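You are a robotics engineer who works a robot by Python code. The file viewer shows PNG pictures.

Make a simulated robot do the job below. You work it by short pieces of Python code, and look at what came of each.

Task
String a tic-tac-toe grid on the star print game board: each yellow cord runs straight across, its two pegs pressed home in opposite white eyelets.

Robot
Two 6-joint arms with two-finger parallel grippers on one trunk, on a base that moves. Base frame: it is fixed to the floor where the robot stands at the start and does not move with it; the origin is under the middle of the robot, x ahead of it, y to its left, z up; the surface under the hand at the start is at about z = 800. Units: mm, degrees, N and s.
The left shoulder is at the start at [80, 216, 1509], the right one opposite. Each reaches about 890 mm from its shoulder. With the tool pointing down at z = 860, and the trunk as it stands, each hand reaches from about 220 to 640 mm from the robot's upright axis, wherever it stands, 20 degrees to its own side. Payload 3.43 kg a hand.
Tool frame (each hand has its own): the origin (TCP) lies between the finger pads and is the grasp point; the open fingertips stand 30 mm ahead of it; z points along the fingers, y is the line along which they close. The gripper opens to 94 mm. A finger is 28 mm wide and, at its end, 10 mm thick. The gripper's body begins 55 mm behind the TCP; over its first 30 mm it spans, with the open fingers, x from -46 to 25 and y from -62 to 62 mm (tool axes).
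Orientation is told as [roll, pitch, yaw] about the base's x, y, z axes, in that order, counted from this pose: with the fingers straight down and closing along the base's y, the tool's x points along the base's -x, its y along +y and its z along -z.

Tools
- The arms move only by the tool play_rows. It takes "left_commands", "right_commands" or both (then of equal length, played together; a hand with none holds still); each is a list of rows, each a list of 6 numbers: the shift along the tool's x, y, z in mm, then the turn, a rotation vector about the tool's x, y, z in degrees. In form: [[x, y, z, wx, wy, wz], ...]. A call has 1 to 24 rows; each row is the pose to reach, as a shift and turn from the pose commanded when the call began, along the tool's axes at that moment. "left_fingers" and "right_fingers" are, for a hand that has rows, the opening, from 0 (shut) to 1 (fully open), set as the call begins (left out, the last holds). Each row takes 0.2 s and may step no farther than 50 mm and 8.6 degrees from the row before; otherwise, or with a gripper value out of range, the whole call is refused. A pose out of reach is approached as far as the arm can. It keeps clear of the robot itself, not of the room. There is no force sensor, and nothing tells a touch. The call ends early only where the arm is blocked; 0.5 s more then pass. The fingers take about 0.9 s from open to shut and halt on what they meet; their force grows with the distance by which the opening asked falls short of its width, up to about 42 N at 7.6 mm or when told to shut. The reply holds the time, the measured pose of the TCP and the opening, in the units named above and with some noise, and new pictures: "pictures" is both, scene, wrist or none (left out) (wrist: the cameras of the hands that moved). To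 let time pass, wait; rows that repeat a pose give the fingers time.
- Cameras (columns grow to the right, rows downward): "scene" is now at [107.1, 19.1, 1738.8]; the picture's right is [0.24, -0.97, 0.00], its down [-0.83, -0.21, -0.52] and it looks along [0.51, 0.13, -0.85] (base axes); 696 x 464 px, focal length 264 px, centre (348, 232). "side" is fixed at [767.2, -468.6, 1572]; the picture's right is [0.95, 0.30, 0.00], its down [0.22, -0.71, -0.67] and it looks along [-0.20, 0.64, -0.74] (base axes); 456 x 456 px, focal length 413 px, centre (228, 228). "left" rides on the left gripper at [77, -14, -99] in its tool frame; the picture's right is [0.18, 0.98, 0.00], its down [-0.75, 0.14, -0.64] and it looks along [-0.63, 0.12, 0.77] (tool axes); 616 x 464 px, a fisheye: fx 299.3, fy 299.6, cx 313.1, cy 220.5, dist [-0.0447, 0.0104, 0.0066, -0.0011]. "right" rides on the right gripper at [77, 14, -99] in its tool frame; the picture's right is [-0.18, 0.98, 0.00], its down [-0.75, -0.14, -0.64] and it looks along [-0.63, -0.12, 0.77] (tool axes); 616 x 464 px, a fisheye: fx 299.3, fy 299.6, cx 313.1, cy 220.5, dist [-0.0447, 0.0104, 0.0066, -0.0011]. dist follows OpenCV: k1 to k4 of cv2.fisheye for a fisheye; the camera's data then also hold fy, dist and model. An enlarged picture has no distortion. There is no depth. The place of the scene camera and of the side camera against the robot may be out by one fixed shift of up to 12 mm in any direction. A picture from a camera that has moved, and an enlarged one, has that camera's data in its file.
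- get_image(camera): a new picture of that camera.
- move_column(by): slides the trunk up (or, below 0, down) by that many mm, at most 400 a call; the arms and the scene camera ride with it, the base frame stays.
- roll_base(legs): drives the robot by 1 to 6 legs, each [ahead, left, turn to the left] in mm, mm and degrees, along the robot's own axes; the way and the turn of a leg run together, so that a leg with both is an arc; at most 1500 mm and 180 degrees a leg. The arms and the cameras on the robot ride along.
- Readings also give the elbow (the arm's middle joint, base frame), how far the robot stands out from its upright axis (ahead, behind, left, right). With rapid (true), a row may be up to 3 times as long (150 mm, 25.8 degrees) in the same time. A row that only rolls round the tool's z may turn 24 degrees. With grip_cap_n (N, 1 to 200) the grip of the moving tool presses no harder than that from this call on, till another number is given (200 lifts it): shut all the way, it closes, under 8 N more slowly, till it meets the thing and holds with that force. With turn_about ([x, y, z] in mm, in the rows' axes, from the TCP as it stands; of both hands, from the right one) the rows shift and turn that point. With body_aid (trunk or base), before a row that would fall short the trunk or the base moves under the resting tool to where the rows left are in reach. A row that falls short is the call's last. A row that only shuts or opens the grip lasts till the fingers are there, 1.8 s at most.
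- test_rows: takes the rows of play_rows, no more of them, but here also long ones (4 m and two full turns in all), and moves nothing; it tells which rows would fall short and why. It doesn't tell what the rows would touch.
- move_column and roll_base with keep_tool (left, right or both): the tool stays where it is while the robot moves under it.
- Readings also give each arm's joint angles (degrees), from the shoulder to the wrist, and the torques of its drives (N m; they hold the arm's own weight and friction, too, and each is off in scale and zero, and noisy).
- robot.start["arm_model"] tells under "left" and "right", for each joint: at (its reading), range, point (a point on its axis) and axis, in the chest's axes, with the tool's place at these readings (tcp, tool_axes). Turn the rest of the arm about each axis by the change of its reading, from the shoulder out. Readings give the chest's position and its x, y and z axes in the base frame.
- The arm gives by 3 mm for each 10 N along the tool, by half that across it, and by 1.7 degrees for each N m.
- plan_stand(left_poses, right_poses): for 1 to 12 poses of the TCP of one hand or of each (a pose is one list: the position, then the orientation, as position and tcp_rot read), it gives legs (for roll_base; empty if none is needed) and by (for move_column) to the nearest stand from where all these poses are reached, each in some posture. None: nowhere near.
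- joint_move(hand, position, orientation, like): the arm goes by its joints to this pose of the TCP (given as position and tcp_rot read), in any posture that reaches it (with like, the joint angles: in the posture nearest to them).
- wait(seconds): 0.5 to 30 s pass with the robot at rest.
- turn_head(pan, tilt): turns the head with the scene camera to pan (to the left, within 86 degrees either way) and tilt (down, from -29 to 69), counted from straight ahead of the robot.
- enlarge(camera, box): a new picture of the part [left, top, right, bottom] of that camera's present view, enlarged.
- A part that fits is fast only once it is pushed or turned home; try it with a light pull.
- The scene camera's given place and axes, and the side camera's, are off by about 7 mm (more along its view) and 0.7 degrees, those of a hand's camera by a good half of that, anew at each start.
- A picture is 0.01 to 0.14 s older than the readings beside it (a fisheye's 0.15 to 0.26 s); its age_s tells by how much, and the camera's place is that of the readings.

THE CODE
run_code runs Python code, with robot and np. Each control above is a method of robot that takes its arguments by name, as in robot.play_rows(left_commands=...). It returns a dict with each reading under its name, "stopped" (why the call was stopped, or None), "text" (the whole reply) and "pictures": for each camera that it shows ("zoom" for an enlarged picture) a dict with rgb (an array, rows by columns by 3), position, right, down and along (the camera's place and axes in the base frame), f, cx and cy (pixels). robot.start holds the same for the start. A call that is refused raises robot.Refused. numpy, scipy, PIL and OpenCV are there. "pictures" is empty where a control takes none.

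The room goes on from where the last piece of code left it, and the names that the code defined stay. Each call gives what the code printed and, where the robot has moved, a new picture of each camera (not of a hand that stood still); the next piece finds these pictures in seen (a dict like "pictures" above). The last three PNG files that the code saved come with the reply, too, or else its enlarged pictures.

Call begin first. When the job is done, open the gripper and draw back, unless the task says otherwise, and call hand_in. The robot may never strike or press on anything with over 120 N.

Request:
begin()

```text
The code runs in /workdir/runs/start0.
t: 0.0
left_position: [522.0, 367.1, 1025.7]
left_tcp_rot: [0.0, -0.1, 0.0]
left_width: 94.0
left_joint angles: [18.9, 18.8, 0.0, 87.5, 0.0, -106.3, -18.9]
left_joint torques: [-0.31, 15.62, -0.22, 4.99, -0.04, -0.05, -0.02]
left_elbow: [226.3, 263.8, 1177.5]
right_position: [512.6, -160.9, 1056.1]
right_tcp_rot: [0.0, 0.0, 0.0]
right_width: 94.1
right_joint angles: [-7.1, 15.0, 0.0, 98.4, 0.0, -113.5, 7.1]
right_joint torques: [0.5, 12.69, -0.45, 6.04, 0.12, -0.07, 0.02]
right_elbow: [209.3, -200.8, 1169.0]
trunk travel left (down, up): [-840.0, 0.0]
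robot x, y, heading: [-0.4, -3.1, -0.1]
stands out: [571.0, 332.0, 429.0, 304.0]
chest position: [-0.2, 0.6, 1508.2]
chest axes: [[1.0, 0.0, -0.0002], [0.0, 1.0, 0.0], [0.0002, 0.0, 1.0]]
head pan, tilt: [14.0, 58.4]
at 0 s; pictures: scene, right, left, side
```

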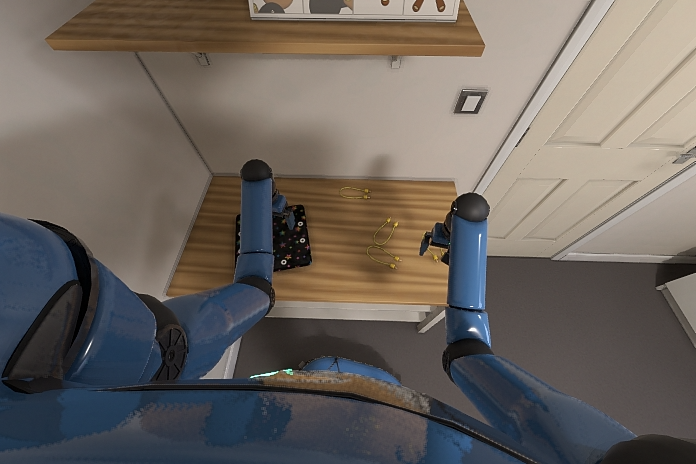

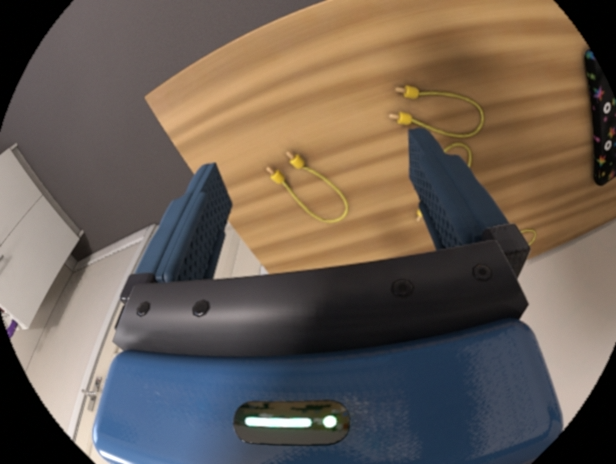

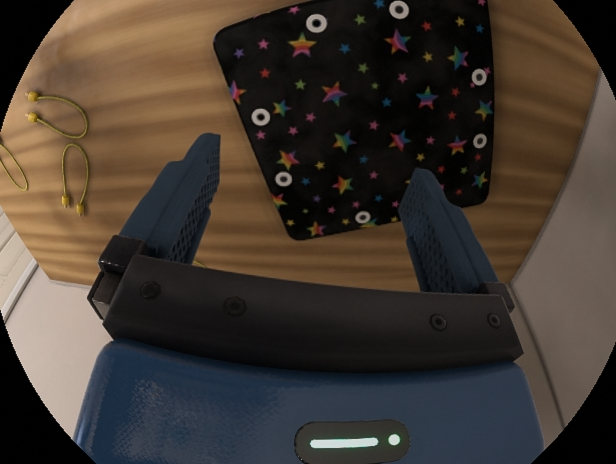

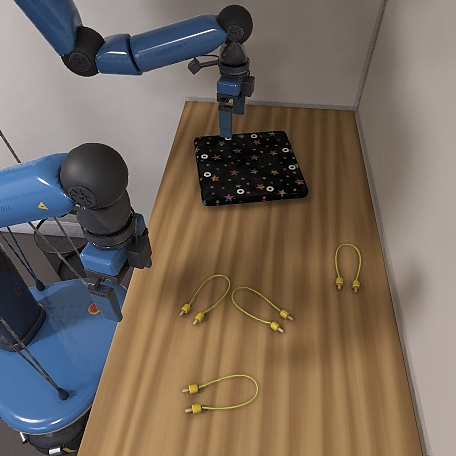

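```python
from PIL import Image
import cv2, json
print(robot.start.keys())
print(robot.start['arm_model'])
for k,v in robot.start['pictures'].items():
    print(k,{a:b for a,b in v.items() if a!='rgb'})
r=robot.enlarge(camera='side',box=[180,110,330,230]); Image.fromarray(r['pictures']['zoom']['rgb']).save('a.png')
print({a:b for a,b in r['pictures']['zoom'].items() if a!='rgb'}, r['pictures']['zoom']['rgb'].shape)
r=robot.enlarge(camera='side',box=[165,260,305,425]); Image.fromarray(r['pictures']['zoom']['rgb']).save('b.png')
r=robot.enlarge(camera='right',box=[250,130,360,240]); Image.fromarray(r['pictures']['zoom']['rgb']).save('c.png')
print(r['text'])
```

```text
dict_keys(['stopped', 'text', 't', 'left_position', 'left_tcp_rot', 'left_width', 'left_joint angles', 'left_joint torques', 'left_elbow', 'right_position', 'right_tcp_rot', 'right_width', 'right_joint angles', 'right_joint torques', 'right_elbow', 'trunk travel left (down, up)', 'robot x, y, heading', 'stands out', 'chest position', 'chest axes', 'head pan, tilt', 'pictures', 'arm_model'])
{'left': {'at': [18.88, 18.8, 0.0, 87.47, 0.0, -106.28, -18.88], 'range': [[-107.0, 107.0], [-66.0, 124.0], [0.0, 0.0], [2.0, 147.0], [-164.0, 164.0], [-115.0, 115.0], [-172.0, 172.0]], 'point': [[79.6, 215.6, 102.1], [79.6, 215.6, 0.2], [112.8, 226.9, -102.7], [223.4, 264.7, -330.9], [325.5, 299.6, -337.9], [521.6, 366.7, -277.3], [521.7, 366.7, -347.3]], 'axis': [[-0.0002, 0.0, 1.0], [0.3236, -0.9462, 0.0], [0.0, 0.0, 0.0], [0.3236, -0.9462, 0.0], [-0.9082, -0.3106, -0.2805], [0.3236, -0.9462, 0.0], [-0.0002, -0.0001, 1.0]], 'slides': [False, False, False, False, False, False, False], 'tcp': [521.7, 366.7, -482.3], 'tool_axes': [[-1.0, 0.0, -0.0002], [0.0, 1.0, 0.0001], [0.0002, 0.0001, -1.0]]}, 'right': {'at': [-7.14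, 15.02, 0.0, 98.44, 0.0, -113.46, 7.14], 'range': [[-107.0, 107.0], [-66.0, 124.0], [0.0, 0.0], [2.0, 147.0], [-164.0, 164.0], [-115.0, 115.0], [-172.0, 172.0]], 'point': [[79.6, -215.7, 102.1], [79.6, -215.7, 0.2], [107.6, -212.2, -104.8], [208.4, -199.6, -340.2], [315.5, -186.1, -333.7], [512.1, -161.5, -247.7], [512.1, -161.5, -317.7]], 'axis': [[0.0002, 0.0, -1.0], [0.1243, -0.9922, 0.0], [0.0, 0.0, 0.0], [0.1243, -0.9922, 0.0], [0.9101, 0.114, 0.3983], [0.1243, -0.9922, 0.0], [0.0002, 0.0, -1.0]], 'slides': [False, False, False, False, False, False, False], 'tcp': [512.1, -161.5, -452.7], 'tool_axes': [[-1.0, 0.0, -0.0002], [0.0, 1.0, 0.0], [0.0002, 0.0, -1.0]]}}
scene {'position': array([ 107.1,   19.1, 1738.8]), 'right': array([ 0.2418, -0.9703,  0.    ]), 'down': array([-0.8265, -0.2059, -0.5239]), 'along': array([ 0.5084,  0.1267, -0.8518]), 'f': 263.6, 'cx': 348.0, 'cy': 232.0, 'age_s': 0.034}
right {'position': array([ 436.2, -146.5, 1155.2]), 'right': array([0.1837, 0.983 , 0.002 ]), 'down': array([ 0.753 , -0.1421,  0.6424]), 'along': array([ 0.6317, -0.1166, -0.7663]), 'f': 299.3, 'cx': 313.1, 'cy': 220.5, 'fy': 299.6, 'dist': array([-0.0447,  0.0104,  0.0066, -0.0011]), 'model': 'fisheye', 'age_s': 0.211}
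left {'position': array([ 444.4,  353.2, 1124. ]), 'right': array([-1.838e-01,  9.830e-01,  8.000e-04]), 'down': array([0.7549, 0.1406, 0.6406]), 'along': array([ 0.6296,  0.1184, -0.7679]), 'f': 299.3, 'cx': 313.1, 'cy': 220.5, 'fy': 299.6, 'dist': array([-0.0447,  0.0104,  0.0066, -0.0011]), 'model': 'fisheye', 'age_s': 0.205}
side {'position': array([ 767.2, -468.6, 1572. ]), 'right': array([0.9536, 0.3012, 0.    ]), 'down': array([ 0.2229, -0.7054, -0.6728]), 'along': array([-0.2027,  0.6416, -0.7398]), 'f': 413.4, 'cx': 228.0, 'cy': 228.0, 'age_s': 0.091}
{'position': array([ 767.2, -468.6, 1572. ]), 'right': array([0.9536, 0.3012, 0.    ]), 'down': array([ 0.2229, -0.7054, -0.6728]), 'along': array([-0.2027,  0.6416, -0.7398]), 'f': 1256.8, 'cx': 145.9, 'cy': 404.3, 'age_s': 0.091} (456, 456, 3)
5.33 times; it has an f, cx and cy of its own
at 0 s; pictures: a.png, b.png, c.png
```

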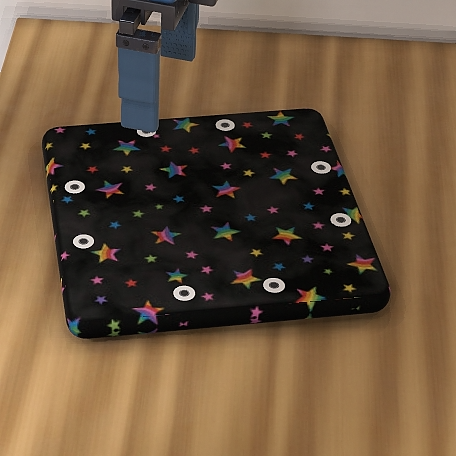

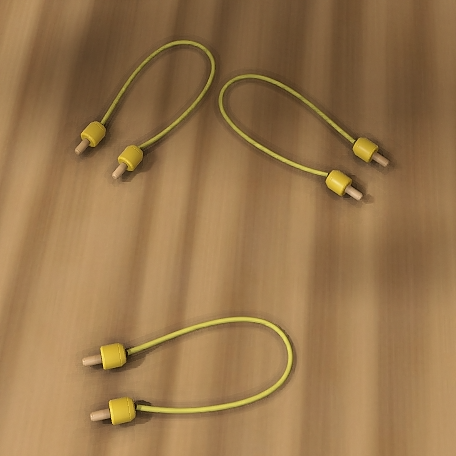

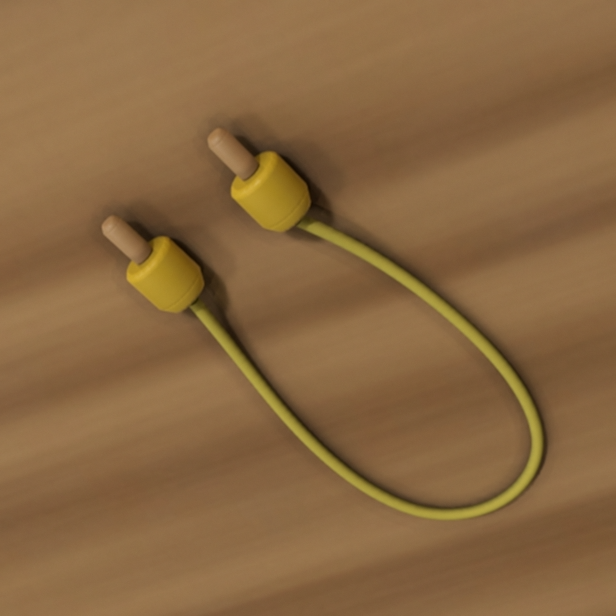

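```python
from scipy.spatial.transform import Rotation as Rot
from scipy.optimize import least_squares
np.set_printoptions(precision=2,suppress=True,linewidth=160)
R0=np.diag([-1.,1.,-1.])
def rpy2R(rpy): return Rot.from_euler('xyz',rpy,degrees=True).as_matrix()@R0
def R2rpy(R): return Rot.from_matrix(R@R0.T).as_euler('xyz',degrees=True)
def camR(c): return np.array([c['right'],c['down'],c['along']]).T
def ray(c,u,v):
    if c.get('model')=='fisheye':
        x=(u-c['cx'])/c['f']; y=(v-c['cy'])/c['fy']; td=np.hypot(x,y); k=c['dist']; t=td
        for i in range(20):
            t-= (t*(1+k[0]*t**2+k[1]*t**4+k[2]*t**6+k[3]*t**8)-td)/(1+3*k[0]*t**2+5*k[1]*t**4+7*k[2]*t**6+9*k[3]*t**8)
        d=np.array([x/td*np.sin(t),y/td*np.sin(t),np.cos(t)]) if td>1e-9 else np.array([0,0,1.])
    else:
        d=np.array([(u-c['cx'])/c['f'],(v-c['cy'])/c['f'],1.])
    d=camR(c)@d
    return d/np.linalg.norm(d)
def proj(c,P):
    P=np.atleast_2d(P); q=(P-c['position'])@camR(c)
    if c.get('model')=='fisheye':
        r=np.hypot(q[:,0],q[:,1]); t=np.arctan2(r,q[:,2]); k=c['dist']
        td=t*(1+k[0]*t**2+k[1]*t**4+k[2]*t**6+k[3]*t**8)
        o=np.c_[c['cx']+c['f']*td*q[:,0]/r, c['cy']+c['fy']*td*q[:,1]/r]
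    else: o=np.c_[c['cx']+c['f']*q[:,0]/q[:,2], c['cy']+c['f']*q[:,1]/q[:,2]]
    return o[0] if len(o)==1 else o
def onz(c,u,v,z):
    d=ray(c,u,v); return c['position']+d*(z-c['position'][2])/d[2]
def tri(obs):
    A=np.zeros((3,3)); b=np.zeros(3)
    for c,u,v in obs:
        d=ray(c,u,v); M=np.eye(3)-np.outer(d,d); A+=M; b+=M@c['position']
    P=np.linalg.solve(A,b)
    return P,[float(np.linalg.norm(np.cross(P-c['position'],ray(c,u,v)))) for c,u,v in obs]
S=robot.start['pictures']
for nm,l,s in [('a',(316,23),(204.5,156.5)),('b',(399,10),(207,171)),('c',(261,117),(240.5,206)),('c2',(261,117),(240.5,191)),('d',(284,179),(270,189)),('e',(363,218),(292,167))]:
    print(nm,tri([(S['left'],*l),(S['side'],*s)]))
for p in [(316,23),(399,10),(261,117),(284,179),(363,218),(479,77),(480,141)]:
    print(p,onz(S['left'],*p,820))
for p in [(193,389),(196,408),(186,308),(200,317),(284,314),(274,326),(339,281),(356,283),(258,388),(348,244),(185,100),(355,110),(80,455),(421,455)]:
    print(p,onz(S['side'],*p,805))
print(tri([(S['right'],277,177),(S['side'],196,408.5)]),tri([(S['right'],298,161),(S['side'],193,389)]))
```

```text
a (array([445.77, 354.97, 885.65]), [4.227080165087475, 4.227080165087539])
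b (array([409.33, 451.67, 749.27]), [0.5945062785670333, 0.5945062785670482])
c (array([566.64, 309.71, 783.44]), [9.845130962618837, 9.845130962618788])
c2 (array([556.66, 317.72, 825.63]), [3.0551345104304, 3.0551345104307686])
d (array([629.55, 351.79, 824.69]), [3.986928972174042, 3.986928972173889])
e (array([666.99, 458.16, 827.55]), [4.4135304445179875, 4.413530444518129])
(316, 23) [451.12 357.55 820.  ]
(399, 10) [416.4  433.27 820.  ]
(261, 117) [561.7  318.45 820.  ]
(284, 179) [636.49 353.94 820.  ]
(363, 218) [677.27 464.41 820.  ]
(479, 77) [455.58 543.41 820.  ]
(480, 141) [530.57 578.99 820.  ]
(193, 389) [ 616.66 -207.24  805.  ]
(196, 408) [ 633.92 -237.52  805.  ]
(186, 308) [541.11 -50.28 805.  ]
(200, 317) [577.06 -61.68 805.  ]
(284, 314) [743.53  -1.6  805.  ]
(274, 326) [729.89 -35.42 805.  ]
(339, 281) [843.27 118.25 805.  ]
(356, 283) [880.23 124.25 805.  ]
(258, 388) [ 730.98 -169.19  805.  ]
(348, 244) [850.06 234.19 805.  ]
(185, 100) [231.93 727.3  805.  ]
(355, 110) [804.49 841.31 805.  ]
(80, 455) [ 475.61 -367.35  805.  ]
(421, 455) [1019.51 -195.55  805.  ]
(array([ 636.13, -236.23,  806.35]), [2.982814069367329, 2.9828140693673006]) (array([ 618.33, -203.63,  803.72]), [3.6497333177807274, 3.649733317780726])
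at 0 s; pictures: none, as the robot has not moved
```

```python
AM=robot.start['arm_model']
ST={'last':robot.start}
CMD={h:[np.array(robot.start[h+'_position'],float),rpy2R(robot.start[h+'_tcp_rot'])] for h in('left','right')}
def upd(r):
    if 'left_position' in r: ST['last']=r
    return r
def meas(h):
    r=ST['last']; return np.array(r[h+'_position'],float),rpy2R(r[h+'_tcp_rot'])
def sync(h=None):
    for k in ([h] if h else ['left','right']): CMD[k]=list(meas(k))
def fk(h,q,full=False):
    m=AM[h]; R=np.eye(3); t=np.zeros(3); pts=[]
    for i in range(7):
        p=np.array(m['point'][i]); pts.append(R@p+t)
        a=np.array(m['axis'][i])
        if np.linalg.norm(a)<.5: continue
        Ri=Rot.from_rotvec(a/np.linalg.norm(a)*np.radians(q[i]-m['at'][i])).as_matrix()
        t=t+R@(p-Ri@p); R=R@Ri
    P=R@np.array(m['tcp'])+t; RT=R@np.array(m['tool_axes']).T
    return (P,RT,pts) if full else (P,RT)
def chest():
    r=ST['last']; return np.array(r['chest position'],float),np.array(r['chest axes']).T
def ik(h,P,R,q0=None,ch=None):
    cp,cR=ch if ch is not None else chest()
    Pl=cR.T@(np.array(P)-cp); Rl=cR.T@R
    idx=[0,1,3,4,5,6]; rg=np.array(AM[h]['range'])[idx]
    if q0 is None: q0=ST['last'][h+'_joint angles']
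    def f(x):
        q=np.zeros(7); q[idx]=x; p,r=fk(h,q)
        return np.r_[p-Pl,200*Rot.from_matrix(r@Rl.T).as_rotvec()]
    x0=np.clip(np.array(q0,float)[idx],rg[:,0]+.01,rg[:,1]-.01)
    s=least_squares(f,x0,bounds=(rg[:,0],rg[:,1]),max_nfev=40)
    q=np.zeros(7); q[idx]=s.x
    return q,float(np.linalg.norm(s.fun))
def path(P0,Ra,P1,Rb,step=30,ang=7,n=None,piv=None):
    rv=Rot.from_matrix(Ra.T@Rb).as_rotvec()
    piv=np.zeros(3) if piv is None else np.array(piv,float)
    A=P0+Ra@piv; B=P1+Rb@piv
    if n is None: n=int(max(1,np.ceil((np.linalg.norm(B-A)+np.linalg.norm(piv)*np.linalg.norm(rv))/step),np.ceil(np.degrees(np.linalg.norm(rv))/ang)))
    out=[]
    for i in range(1,n+1):
        s=i/n; R=Ra@Rot.from_rotvec(rv*s).as_matrix()
        out.append((A+(B-A)*s-R@piv,R))
    return out
def torows(h,poses):
    P0,Ra=CMD[h]
    return [[float(x) for x in np.r_[Ra.T@(p-P0),np.degrees(Rot.from_matrix(Ra.T@r).as_rotvec())]] for p,r in poses]
def play(paths,fingers={},**kw):
    n=max(len(v) for v in paths.values())
    paths={h:v+[v[-1]]*(n-len(v)) for h,v in paths.items()}
    for i in range(0,n,20):
        a=dict(kw)
        for h,v in paths.items():
            a[h+'_commands']=torows(h,v[i:i+20])
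            if h in fingers and i==0: a[h+'_fingers']=float(fingers[h])
        r=upd(robot.play_rows(**a))
        for h,v in paths.items(): CMD[h]=list(v[i:i+20][-1])
        if r['stopped']:
            print('STOPPED',r['stopped']); print(r['text'])
            for h in paths: sync(h)
            raise RuntimeError('stopped')
    return r
def go(h,P=None,R=None,f=None,step=30,ang=7,n=None,piv=None,**kw):
    P=CMD[h][0] if P is None else np.array(P,float); R=CMD[h][1] if R is None else R
    return play({h:path(*CMD[h],P,R,step,ang,n,piv)},{} if f is None else {h:f},**kw)
def rel(h,d,**kw): return go(h,CMD[h][0]+np.array(d,float),**kw)
def st(h=None):
    r=ST['last']
    for k in ([h] if h else ['left','right']):
        p,R=meas(k)
        print(k,'t',r['t'],'pos',p,'rpy',np.array(r[k+'_tcp_rot']),'w',r[k+'_width'],'err',p-CMD[k][0],np.degrees(Rot.from_matrix(R@CMD[k][1].T).as_rotvec()),'q',r[k+'_joint angles'])
def img(cam):
    r=robot.get_image(camera=cam); return r['pictures'][cam]
def zoom(cam,box,fn=None):
    r=robot.enlarge(camera=cam,box=[int(round(b)) for b in box]); z=r['pictures']['zoom']
    if fn: Image.fromarray(z['rgb']).save(fn)
    return z
def Rz(a): return Rot.from_euler('z',a,degrees=True).as_matrix()
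def Ry(a): return Rot.from_euler('y',a,degrees=True).as_matrix()
def Rx(a): return Rot.from_euler('x',a,degrees=True).as_matrix()
def ori(yaw,tilt=0):
    # tilt>0: fingers lean toward the yaw direction (camera side goes down)
    return Rz(yaw)@Ry(-tilt)@R0
print(ori(0,30)[:,2])
for h in('left','right'):
    print(ik(h,*CMD[h]))
print(ik('right',[600,-215,930],ori(0,0)))
r=go('right',[600,-215,930],ori(0,0)); st()
print(r['text'])
```

```text
[ 0.5   0.   -0.87]
(array([  18.85,   18.82,    0.  ,   87.42,    0.04, -106.16,  -18.84]), 1.1575738571356037e-13)
(array([  -7.13,   15.17,    0.  ,   98.36,   -0.  , -113.53,    7.13]), 2.440976168120656e-13)
(array([ -0.01,  29.35,   0.  ,  53.61,  -0.  , -82.97,   0.01]), 9.67848340905366e-12)
left t 1.9 pos [ 522.   367.2 1025.4] rpy [ 0.  -0.1  0. ] w 94.0 err [ 0.   0.1 -0.3] [0. 0. 0.] q [18.9, 18.8, 0.0, 87.4, 0.0, -106.2, -18.9]
right t 1.9 pos [ 599.4 -216.5  931. ] rpy [0.  0.1 0. ] w 94.1 err [-0.6 -1.5  1. ] [0.  0.1 0. ] q [0.1, 29.2, 0.0, 54.1, 0.0, -83.3, -0.1]
t: 1.9
left_position: [522.0, 367.2, 1025.4]
left_tcp_rot: [0.0, -0.1, 0.0]
left_width: 94.0
left_joint angles: [18.9, 18.8, 0.0, 87.4, 0.0, -106.2, -18.9]
left_joint torques: [-0.17, 16.12, 0.24, 5.01, -0.02, -0.09, 0.01]
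left_elbow: [221.9, 265.3, 1178.0]
right_position: [599.4, -216.5, 931.0]
right_tcp_rot: [0.0, 0.1, 0.0]
right_width: 94.1
right_joint angles: [0.1, 29.2, 0.0, 54.1, 0.0, -83.3, -0.1]
right_joint torques: [-0.37, 15.85, -0.19, 6.52, 0.03, -0.02, 0.11]
right_elbow: [290.9, -215.2, 1209.1]
right joints allow a turn about the tool's z of: [170.0, -170.0]
trunk travel left (down, up): [-840.0, 0.0]
robot x, y, heading: [-0.4, -3.1, -0.1]
stands out: [646.0, 332.0, 429.0, 304.0]
chest position: [-0.6, 0.7, 1508.2]
chest axes: [[1.0, 0.0, 0.0], [0.0, 1.0, -0.0001], [0.0, 0.0001, 1.0]]
head pan, tilt: [14.0, 58.4]
at 2 s; pictures: scene, right, side
```

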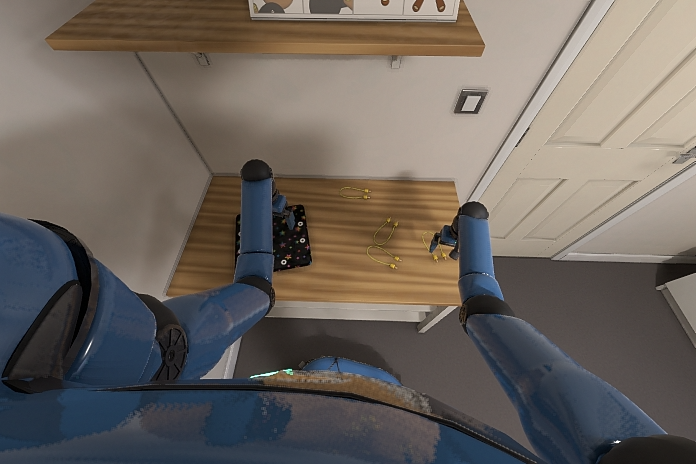

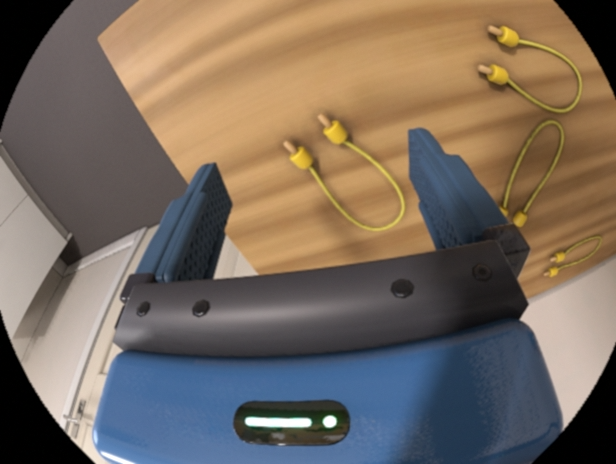

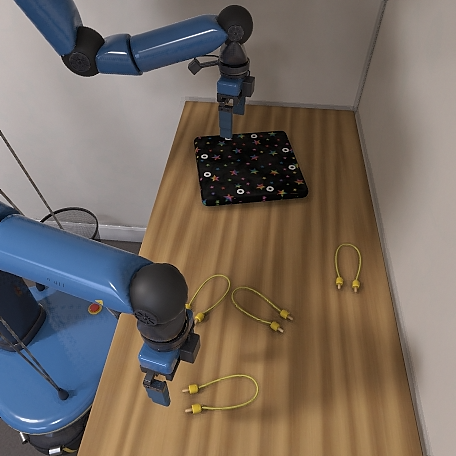

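```python
z1=zoom('right',[270,95,370,195],'a.png')
zs=zoom('side',[120,320,230,430],'b.png')
zl=zoom('side',[180,30,290,140],'c.png')
print({a:b for a,b in z1.items() if a!='rgb'})
```

```text
{'position': array([ 522.9, -202.3, 1031.3]), 'right': array([0.18, 0.98, 0.  ]), 'down': array([ 0.75, -0.14,  0.64]), 'along': array([ 0.63, -0.12, -0.77]), 'f': 1663.2, 'cx': 265.5, 'cy': 757.8, 'age_s': 0.224}
at 2 s; pictures: a.png, b.png, c.png
```

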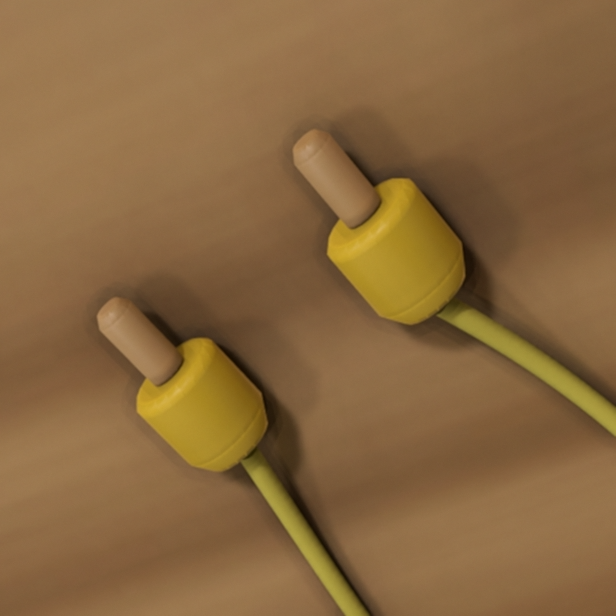

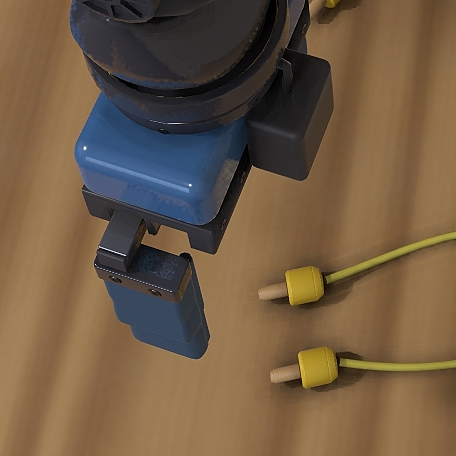

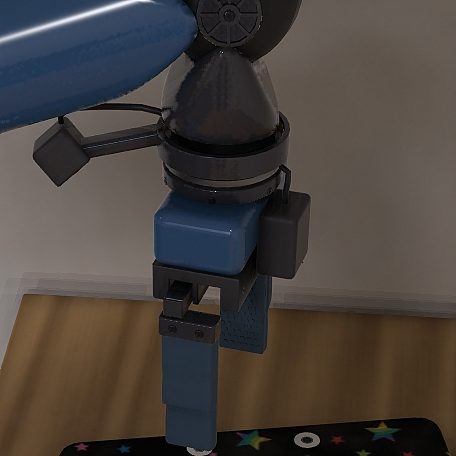

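```python
go('right',[500,-215,1030],ori(0,0))
r=upd(robot.turn_head(pan=70,tilt=62)); Image.fromarray(r['pictures']['scene']['rgb']).save('a.png'); cA=r['pictures']['scene']
r=upd(robot.turn_head(pan=10,tilt=25)); Image.fromarray(r['pictures']['scene']['rgb']).save('b.png'); cB=r['pictures']['scene']
r=upd(robot.turn_head(pan=14,tilt=58))
print(r['text'])
```

```text
t: 8.1
left_position: [521.8, 366.9, 1025.8]
left_tcp_rot: [0.0, -0.1, 0.0]
left_width: 94.0
left_joint angles: [18.9, 18.8, 0.0, 87.5, 0.0, -106.3, -18.9]
left_joint torques: [-0.14, 15.29, 0.01, 4.73, -0.05, -0.09, 0.01]
left_elbow: [224.1, 265.6, 1175.4]
right_position: [498.4, -216.1, 1029.5]
right_tcp_rot: [0.0, 0.0, 0.0]
right_width: 94.1
right_joint angles: [-0.1, 11.5, 0.0, 98.7, 0.0, -110.1, 0.1]
right_joint torques: [-0.19, 11.41, -0.58, 6.29, 0.12, 0.01, 0.04]
right_elbow: [186.5, -214.9, 1159.4]
trunk travel left (down, up): [-840.0, 0.0]
robot x, y, heading: [-0.4, -3.1, -0.1]
stands out: [570.0, 332.0, 429.0, 304.0]
chest position: [-0.4, 0.5, 1508.2]
chest axes: [[1.0, 0.0, -0.0001], [0.0, 1.0, 0.0], [0.0001, 0.0, 1.0]]
head pan, tilt: [14.0, 57.9]
at 8 s; pictures: scene, right, side, a.png, b.png
```

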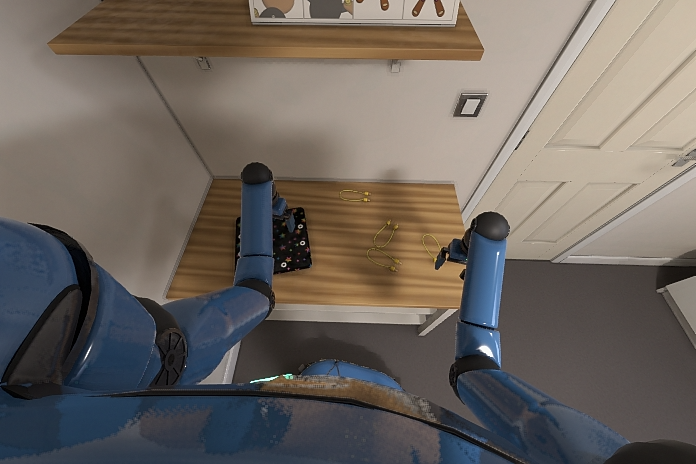

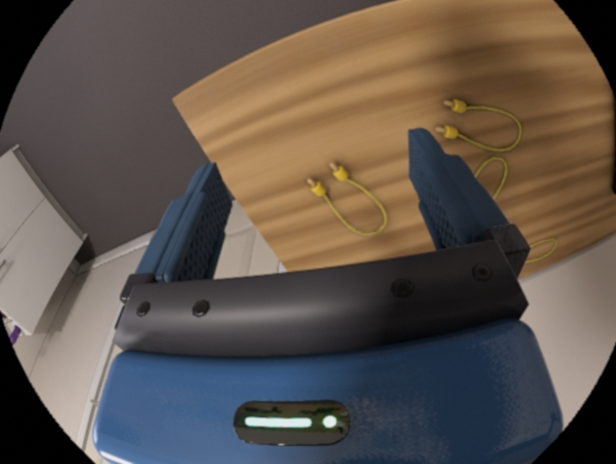

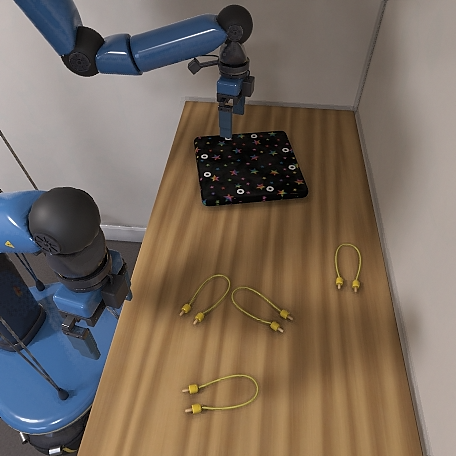

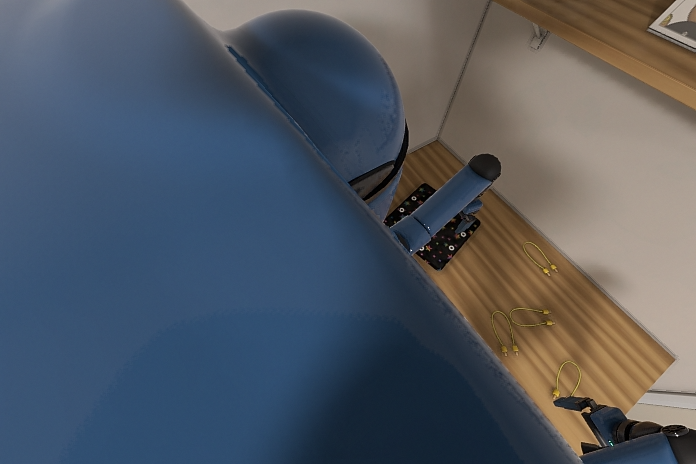

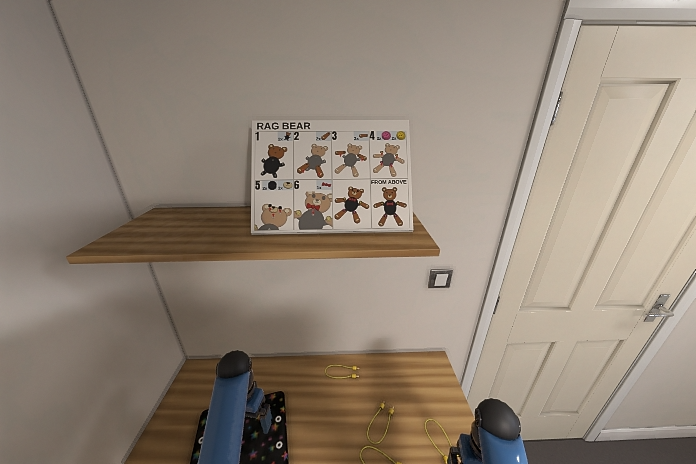

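```python
print(ik('right',[520,-330,1050],ori(0,0)))
go('right',[600,-330,1020],ori(0,0))
zs=zoom('side',[0,150,200,350],'a.png')
zs2=zoom('side',[0,256,200,456],'b.png')
for P,R in [([400,400,1000],ori(180-30,0)),([350,420,1000],ori(150,20)),([400,380,1000],ori(100,0))]:
    print(ik('left',P,R))
```

```text
(array([  14.6 ,   17.79,    0.  ,   93.42,   -0.  , -111.21,  -14.6 ]), 2.0989565682869174e-13)
(array([  29.81,    2.84,    0.  ,  104.  ,   -0.01, -106.86,  120.19]), 1.9133032576373232e-12)
(array([  26.98,    2.89,    0.  ,  101.71,  -18.4 , -114.68,  116.77]), 1.7351994705098746e-11)
(array([  27.05,    1.37,    0.  ,  105.71,   -0.01, -107.1 ,   72.95]), 3.5124456446320772e-12)
at 10 s; pictures: scene, right, side, a.png, b.png
```

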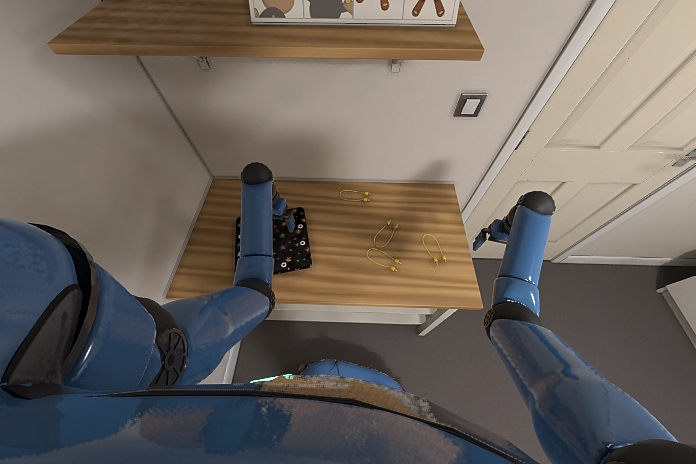

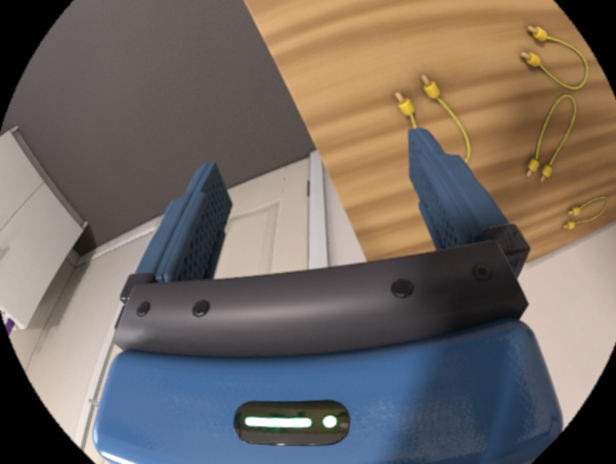

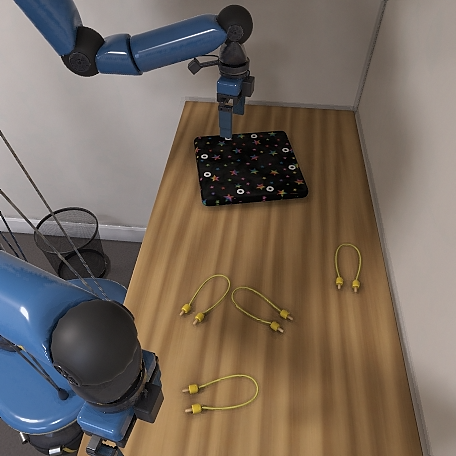

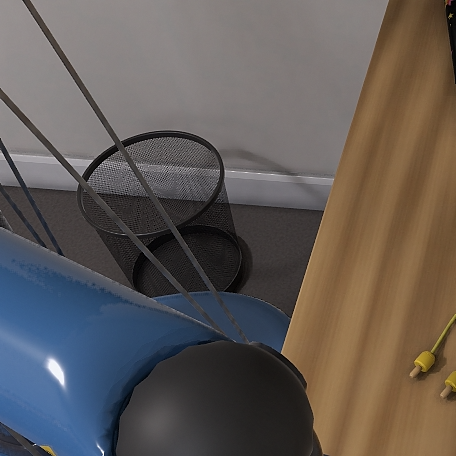

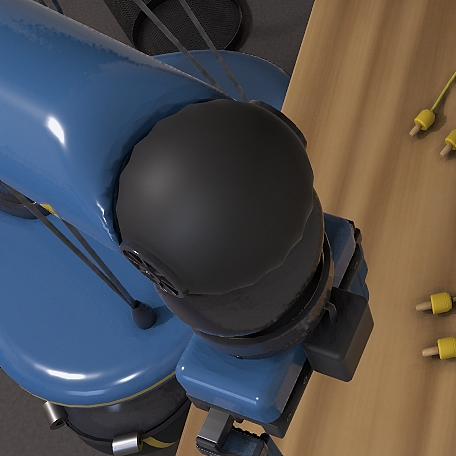

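```python
print('bin bottom',onz(zs,187,258,5),onz(zs,133,270,5),onz(zs,241,262,5))
for z in (250,280,310): print('rim',onz(zs,151,184,z),onz(zs,78,200,z),onz(zs,224,168,z))
print('wall foot',onz(zs,20,190,0),onz(zs,320,210,0))
go('left',[380,380,1000],ori(90,0))
go('left',[380,380,1000],ori(150,0))
st()
```

```text
bin bottom [-255.95  465.73    5.  ] [-345.81  404.76    5.  ] [-143.42  490.33    5.  ]
rim [-253.02  453.52  250.  ] [-360.19  377.83  250.  ] [-142.52  531.58  250.  ]
rim [-229.87  432.6   280.  ] [-334.6   358.62  280.  ] [-121.87  508.88  280.  ]
rim [-206.72  411.67  310.  ] [-309.02  339.41  310.  ] [-101.23  486.18  310.  ]
wall foot [-714.37  524.29    0.  ] [-51.41 672.42  -0.  ]
left t 15.1 pos [ 380.1  380.9 1000.3] rpy [  0.2  -0.3 150.3] w 94.0 err [0.1 0.9 0.3] [-0.02  0.36  0.3 ] q [28.7, -1.2, 0.0, 108.6, -0.1, -107.7, 121.5]
right t 15.1 pos [ 599.9 -331.7 1018.1] rpy [0. 0. 0.] w 94.1 err [-0.1 -1.7 -1.9] [0. 0. 0.] q [12.5, 30.0, 0.0, 68.7, 0.0, -98.6, -12.5]
at 15 s; pictures: scene, left, side
```

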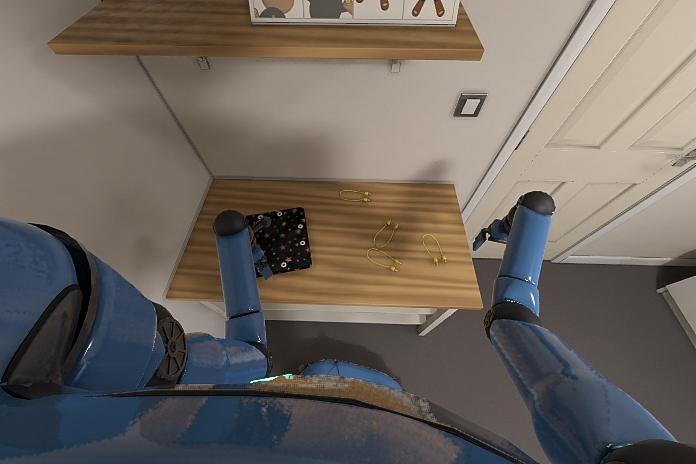

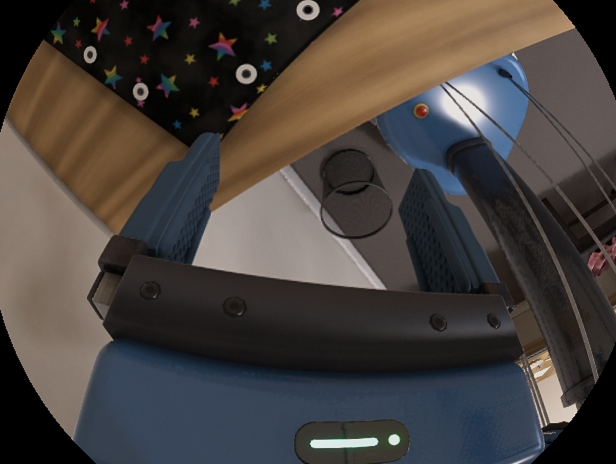

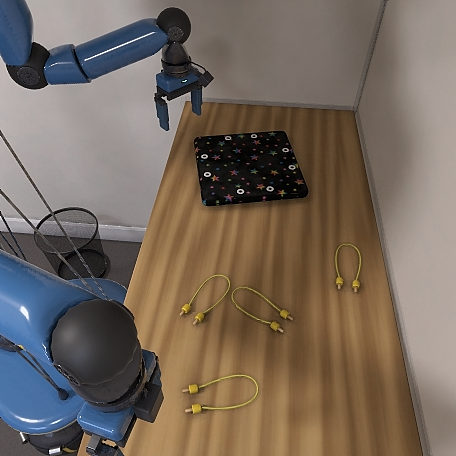

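```python
cl=seen['left']; cs=seen['side']
zl=zoom('left',[340,30,600,290],'a.png')
P,res=tri([(cl,421,111),(cs,95,309)]); print(P,res)
print(tri([(cl,505,73),(cs,64,395)]))
print(tri([(cl,356,209),(cs,66,231)]))
for uv in [(378,125),(385,140),(400,155),(420,168),(445,190),(465,193),(512,150),(522,120),(528,85),(518,62),(500,58)]:
    print(uv,onz(cl,*uv,P[2]-25))
for uv in [(0,405),(15,427),(50,429),(75,420),(70,281),(100,279),(122,286)]:
    print(uv,onz(cs,*uv,P[2]-25))
```

```text
[ 83.92 135.04 276.17] [8.222470876269549, 8.22247087626961]
(array([ 161.98, -169.67,  298.97]), [11.473798637480284, 11.473798637480314])
(array([-211.61,  421.56,  285.95]), [10.943863532937858, 10.94386353293785])
(378, 125) [ 70.71 275.17 251.17]
(385, 140) [ 13.77 265.22 251.17]
(400, 155) [-54.03 227.51 251.17]
(420, 168) [-124.08  166.38  251.17]
(445, 190) [-246.82   80.31  251.17]
(465, 193) [-286.81   -3.92  251.17]
(512, 150) [-145.21 -219.29  251.17]
(522, 120) [ -28.4  -265.05  251.17]
(528, 85) [ 102.69 -296.18  251.17]
(518, 62) [ 189.98 -256.31  251.17]
(500, 58) [ 210.76 -181.63  251.17]
(0, 405) [ -46.47 -245.7   251.17]
(15, 427) [  38.61 -286.25  251.17]
(50, 429) [ 142.12 -259.46  251.17]
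(75, 420) [ 199.71 -214.41  251.17]
(70, 281) [-93.98 228.62 251.17]
(100, 279) [ 11.97 271.94 251.17]
(122, 286) [108.62 268.3  251.17]
at 15 s; pictures: a.png
```

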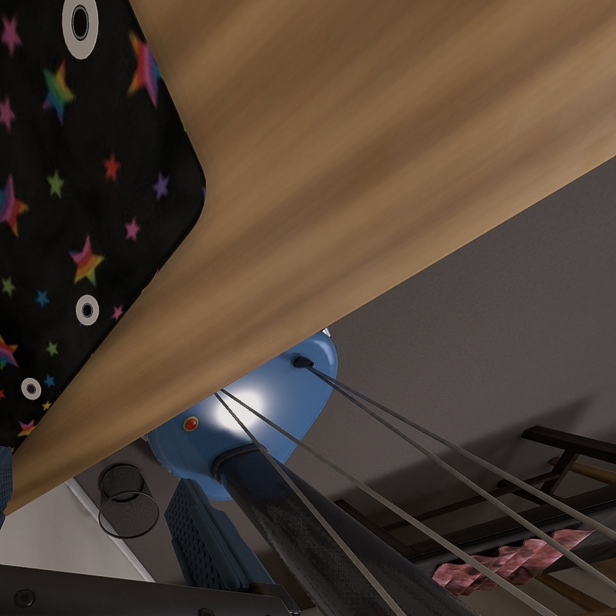

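```python
zsn=zoom('scene',[190,240,490,420],'a.png')
cs=seen['scene']
hd=np.radians(12.6)
def uv(P): return np.array([P[0]*np.cos(hd)+P[1]*np.sin(hd),-P[0]*np.sin(hd)+P[1]*np.cos(hd),P[2]])
for p in [(420,335),(300,321),(415,324),(300,310),(340,359)]:
    print(p,[uv(onz(cs,*p,z)) for z in (0,150,300,500)])
print(uv(onz(cs,167,298,800)),uv(onz(cs,483,308,800)))
go('left',[420,250,1000],ori(60,0))
go('left',[250,250,1000],ori(10,0)) if False else None
```

```text
(420, 335) [array([ 451.16, -446.93,    0.  ]), array([ 421.7, -408.8,  150. ]), array([ 392.23, -370.66,  300.  ]), array([ 352.93, -319.81,  500.  ])]
(300, 321) [array([517.95, 313.98,   0.  ]), array([482.72, 286.5 , 150.  ]), array([447.49, 259.02, 300.  ]), array([400.52, 222.39, 500.  ])]
(415, 324) [array([ 517.26, -423.04,    0.  ]), array([ 482.09, -386.96,  150.  ]), array([ 446.92, -350.88,  300.  ]), array([ 400.03, -302.78,  500.  ])]
(300, 310) [array([588.18, 322.52,   0.  ]), array([546.89, 294.3 , 150.  ]), array([505.61, 266.09, 300.  ]), array([450.56, 228.47, 500.  ])]
(340, 359) [array([302.91,  47.93,   0.  ]), array([286.23,  43.39, 150.  ]), array([269.54,  38.86, 300.  ]), array([247.29,  32.81, 500.  ])]
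[399.52 660.81 800.  ] [ 390.99 -478.97  800.  ]
at 18 s; pictures: scene, left, side, a.png
```

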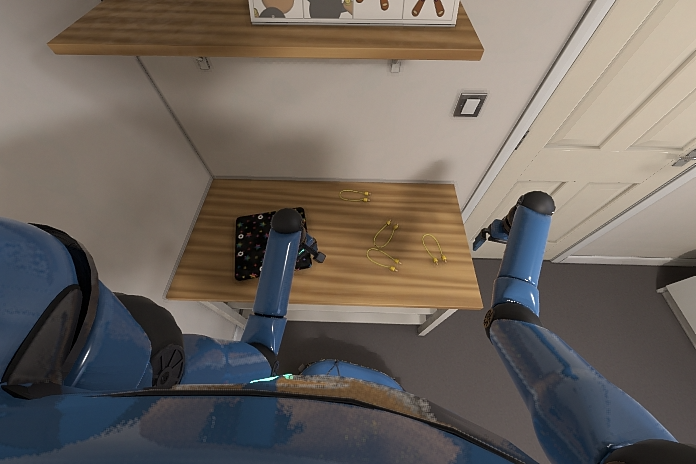

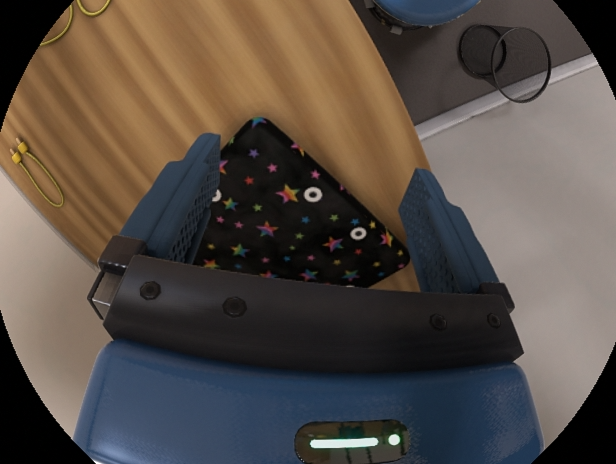

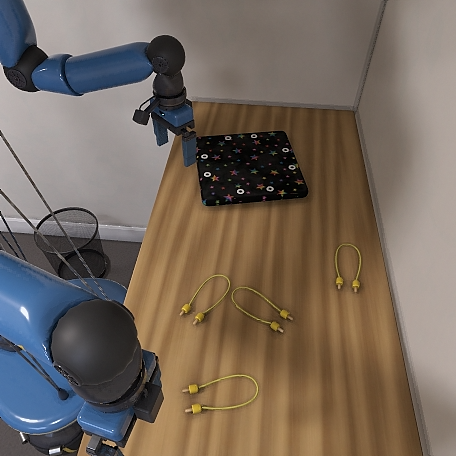

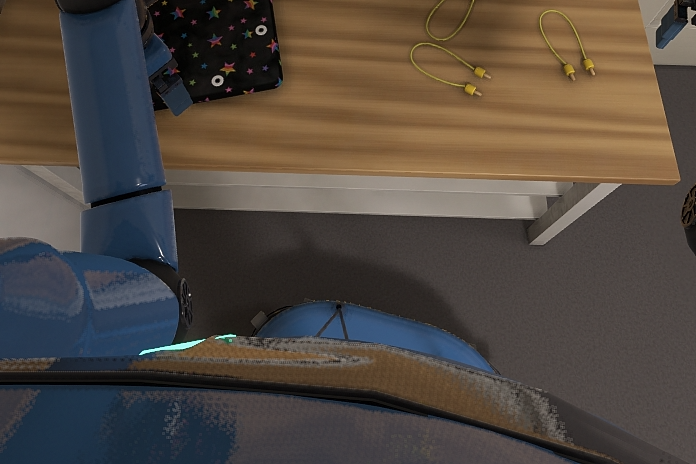

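```python
go('left',[420,230,1000],ori(0,0))
go('right',[500,-230,1000],ori(0,0))
r=upd(robot.roll_base(legs=[[0,0,12.6],[105,0,0],[0,165,0]])); print(r['text']); sync()
r=upd(robot.turn_head(pan=0,tilt=60))
```

```text
t: 28.7
left_position: [441.0, 428.0, 1000.5]
left_tcp_rot: [0.2, 0.1, 12.6]
left_width: 94.0
left_joint angles: [2.4, -1.6, 0.0, 109.2, -0.2, -107.6, -2.2]
left_joint torques: [0.21, 8.92, -0.01, 5.08, -0.07, -0.05, 0.04]
left_elbow: [139.5, 348.3, 1144.4]
right_position: [620.7, -5.1, 998.9]
right_tcp_rot: [0.0, 0.1, 12.4]
right_width: 94.1
right_joint angles: [2.1, 10.8, 0.0, 93.8, 0.0, -104.6, -2.1]
right_joint torques: [-0.21, 11.39, -0.18, 6.96, 0.07, -0.02, 0.01]
right_elbow: [308.3, -62.1, 1160.3]
trunk travel left (down, up): [-840.0, 0.0]
robot x, y, heading: [80.3, 116.1, 12.3]
stands out: [547.0, 410.0, 376.0, 364.0]
chest position: [81.3, 113.2, 1508.5]
chest axes: [[0.9767, 0.2148, -0.0002], [-0.2148, 0.9767, 0.0], [0.0002, 0.0, 1.0]]
head pan, tilt: [14.0, 57.9]
stopped in leg 3: the robot was blocked (the scanner: something stands in the base's way); the commanded pose is now the measured one
at 30 s; pictures: scene, right, left, side
```

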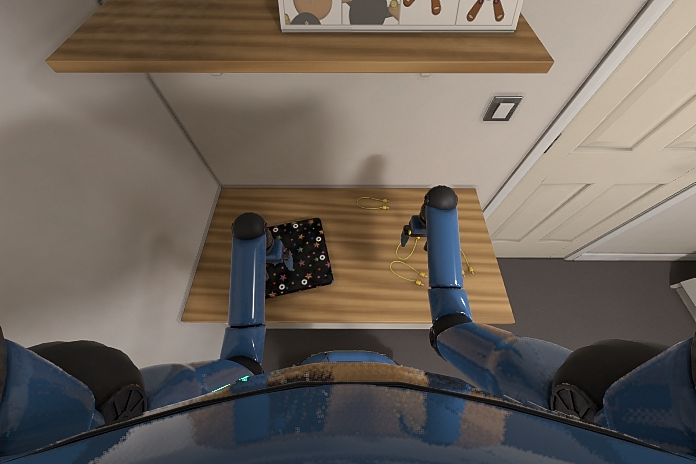

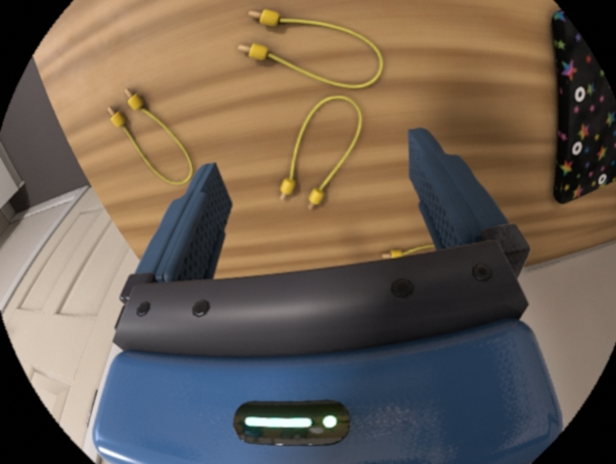

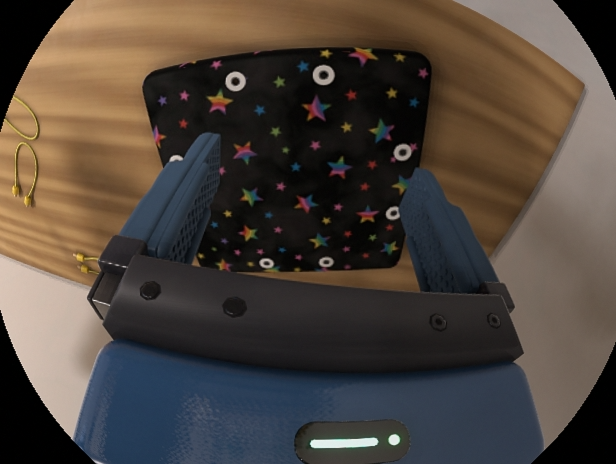

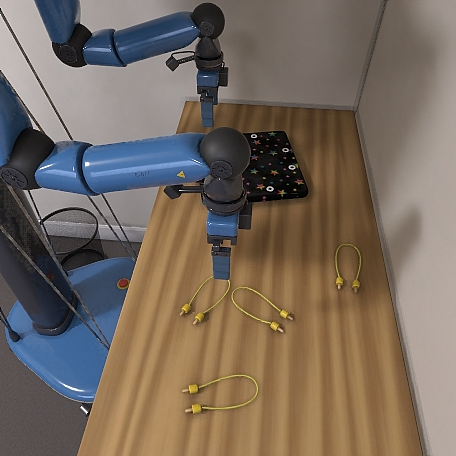

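```python
zs3=zoom('side',[0,150,200,350],'a.png')
cp,cR=chest()
def rb(x,y,z): 
    p=cp+cR@np.array([x,y,0]); p[2]=z; return p
def ikm(h,P,R,ch=None):
    best=None
    for q0 in ([0,30,0,70,0,-90,0],[0,30,0,70,0,-90,120],[0,30,0,70,0,-90,-120],[0,30,0,70,60,-70,60],[0,30,0,70,-60,-70,-60]):
        q,e=ik(h,P,R,q0,ch)
        if best is None or e<best[1]-1e-3: best=(q,e)
        if e<.01: break
    return best
H=12.4
tests=[('left','near',[451,357,860],ori(25)),('left','near2',[416,433,860],ori(25)),('left','near2hi',[416,433,980],ori(25)),('left','far',[677,464,860],ori(25)),('left','farhi',[677,464,960],ori(25)),
('left','rt',[561,318,860],ori(-65)),('left','lf',[455,543,860],ori(-65)),
('left','HO',rb(470,40,950),ori(H-90,45)),('right','HO',rb(470,40,950),ori(H+90,45)),
('left','HO2',rb(500,130,950),ori(H-90,45)),('right','HO2',rb(500,130,950),ori(H+90,45)),
('right','A',[630,-220,831],ori(H)),('right','Ahi',[630,-220,930],ori(H)),('right','B',[541,-50,831],ori(H+60)),('right','Bhi',[541,-50,950],ori(H+60)),('right','C',[740,-10,831],ori(H+150)),('right','D',[843,110,831],ori(H+90)),('right','Dhi',[843,110,880],ori(H+90)),('right','l1',[690,300,831],ori(H+90)),('right','l2',[546,449,860],ori(H+90))]
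for dz in (-100,-200,-300):
    print('dz',dz)
    for h,nm,P,R in tests:
        q,e=ikm(h,P,R,(cp+[0,0,dz],cR)); print('  ',h,nm,np.round(q),round(e,1))
```

```text
dz -100
   left near [ -10.   -3.    0.  103.    0. -100.   22.] 0.0
   left near2 [   5.   -6.    0.  107.    0. -100.    8.] 0.0
   left near2hi [   5.   -5.    0.  125.    0. -115.    8.] 21.7
   left far [ -0.  43.   0.  34.   0. -77.  13.] 0.0
   left farhi [ -0.  39.   0.  60.   0. -99.  13.] 0.0
   left rt [-15.  15.   0.  81.   0. -96. -62.] 0.0
   left lf [ 18.   7.   0.  92.   0. -99. -96.] 0.0
   left HO [ -4.   6.   0.  98.  45. -97. -77.] 0.0
   right HO [-16.   8.   0.  96.  43. -89. -69.] 0.0
   left HO2 [   8.   11.    0.   92.   46. -105.  -86.] 0.0
   right HO2 [-26.  18.   0.  82.  40. -80. -64.] 0.0
   right A [ 31.  15.   0.  76.  -0. -91. -31.] 0.0
   right Ahi [  31.   16.    0.   93.   -0. -108.  -31.] 0.0
   right B [  7.  -3.   0.  98.  -0. -95. -67.] 0.0
   right Bhi [   7.   -1.    0.  117.   -0. -115.  -67.] 4.7
   right C [   5.   34.    0.   46.   -0.  -80. -155.] 0.0
   right D [ -4.  53.   0.  12.   0. -55. -86.] 60.4
   right Dhi [ -4.  57.   0.  12.   0. -62. -86.] 41.9
   right l1 [-26.  52.   0.  12.  -0. -60. -64.] 27.5
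   right l2 [-45.  55.   0.  12.  -0. -63. -45.] 25.0
dz -200
   left near [ -10.   -1.    0.  118.    0. -115.   22.] 10.2
   left near2 [   5.   -4.    0.  122.    0. -115.    8.] 10.8
   left near2hi [   5.   -7.    0.  140.    0. -115.    8.] 75.0
   left far [ -0.  39.   0.  60.   0. -99.  13.] 0.0
   left farhi [  -0.   43.    0.   72.    0. -114.   13.] 0.0
   left rt [ -15.   17.    0.   96.    0. -113.  -62.] 0.0
   left lf [  18.    9.    0.  107.    0. -115.  -96.] 4.4
   left HO [  -4.   10.    0.  111.   48. -109.  -64.] 0.0
   right HO [ -16.   13.    0.  109.   44. -102.  -57.] 0.0
   left HO2 [   8.   15.    0.  105.   51. -115.  -73.] 3.5
   right HO2 [-26.  21.   0.  96.  40. -93. -54.] 0.0
   right A [  31.   16.    0.   93.   -0. -109.  -31.] 0.0
   right Ahi [  31.   17.    0.  106.   -0. -115.  -31.] 34.6
   right B [   7.   -1.    0.  114.   -0. -113.  -67.] 0.0
   right Bhi [   7.   -3.    0.  132.   -0. -115.  -67.] 59.0
   right C [   5.   31.    0.   69.   -0. -100. -155.] 0.0
   right D [ -4.  61.   0.  12.  -0. -69. -86.] 25.7
   right Dhi [ -4.  65.   0.  12.  -0. -75. -86.] 13.0
   right l1 [-26.  51.   0.  32.  -0. -83. -64.] 0.0
   right l2 [-45.  54.   0.  31.  -0. -85. -45.] 0.0
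dz -300
   left near [ -10.   -3.    0.  133.    0. -115.   22.] 64.2
   left near2 [   5.   -6.    0.  137.    0. -115.    8.] 64.4
   left near2hi [   5.   -3.    0.  147.    0. -115.    8.] 129.7
   left far [  -0.   43.    0.   72.    0. -114.   13.] 0.0
   left farhi [  -0.   49.    0.   74.    0. -115.   13.] 50.1
   left rt [ -15.   17.    0.  110.    0. -115.  -62.] 50.5
   left lf [  18.    8.    0.  122.    0. -115.  -96.] 59.6
   left HO [  -4.   17.    0.  120.   54. -115.  -50.] 16.0
   right HO [ -16.   21.    0.  117.   48. -113.  -45.] 0.0
   left HO2 [   9.   18.    0.  115.   59. -115.  -60.] 36.7
   right HO2 [ -26.   29.    0.  104.   41. -105.  -44.] 0.0
   right A [  31.   17.    0.  106.   -0. -115.  -31.] 35.1
   right Ahi [  31.   18.    0.  118.   -0. -115.  -31.] 87.6
   right B [   7.   -3.    0.  130.   -0. -115.  -67.] 48.8
   right Bhi [   7.   -2.    0.  144.   -0. -115.  -67.] 111.8
   right C [   5.   35.    0.   81.   -0. -115. -155.] 2.6
   right D [ -4.  70.   0.  12.  -0. -82. -86.] 2.5
   right Dhi [ -4.  66.   0.  29.  -0. -95. -86.] 0.0
   right l1 [ -26.   49.    0.   54.   -0. -103.  -64.] 0.0
   right l2 [ -45.   53.    0.   51.   -0. -104.  -45.] 0.0
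at 30 s; pictures: a.png
```

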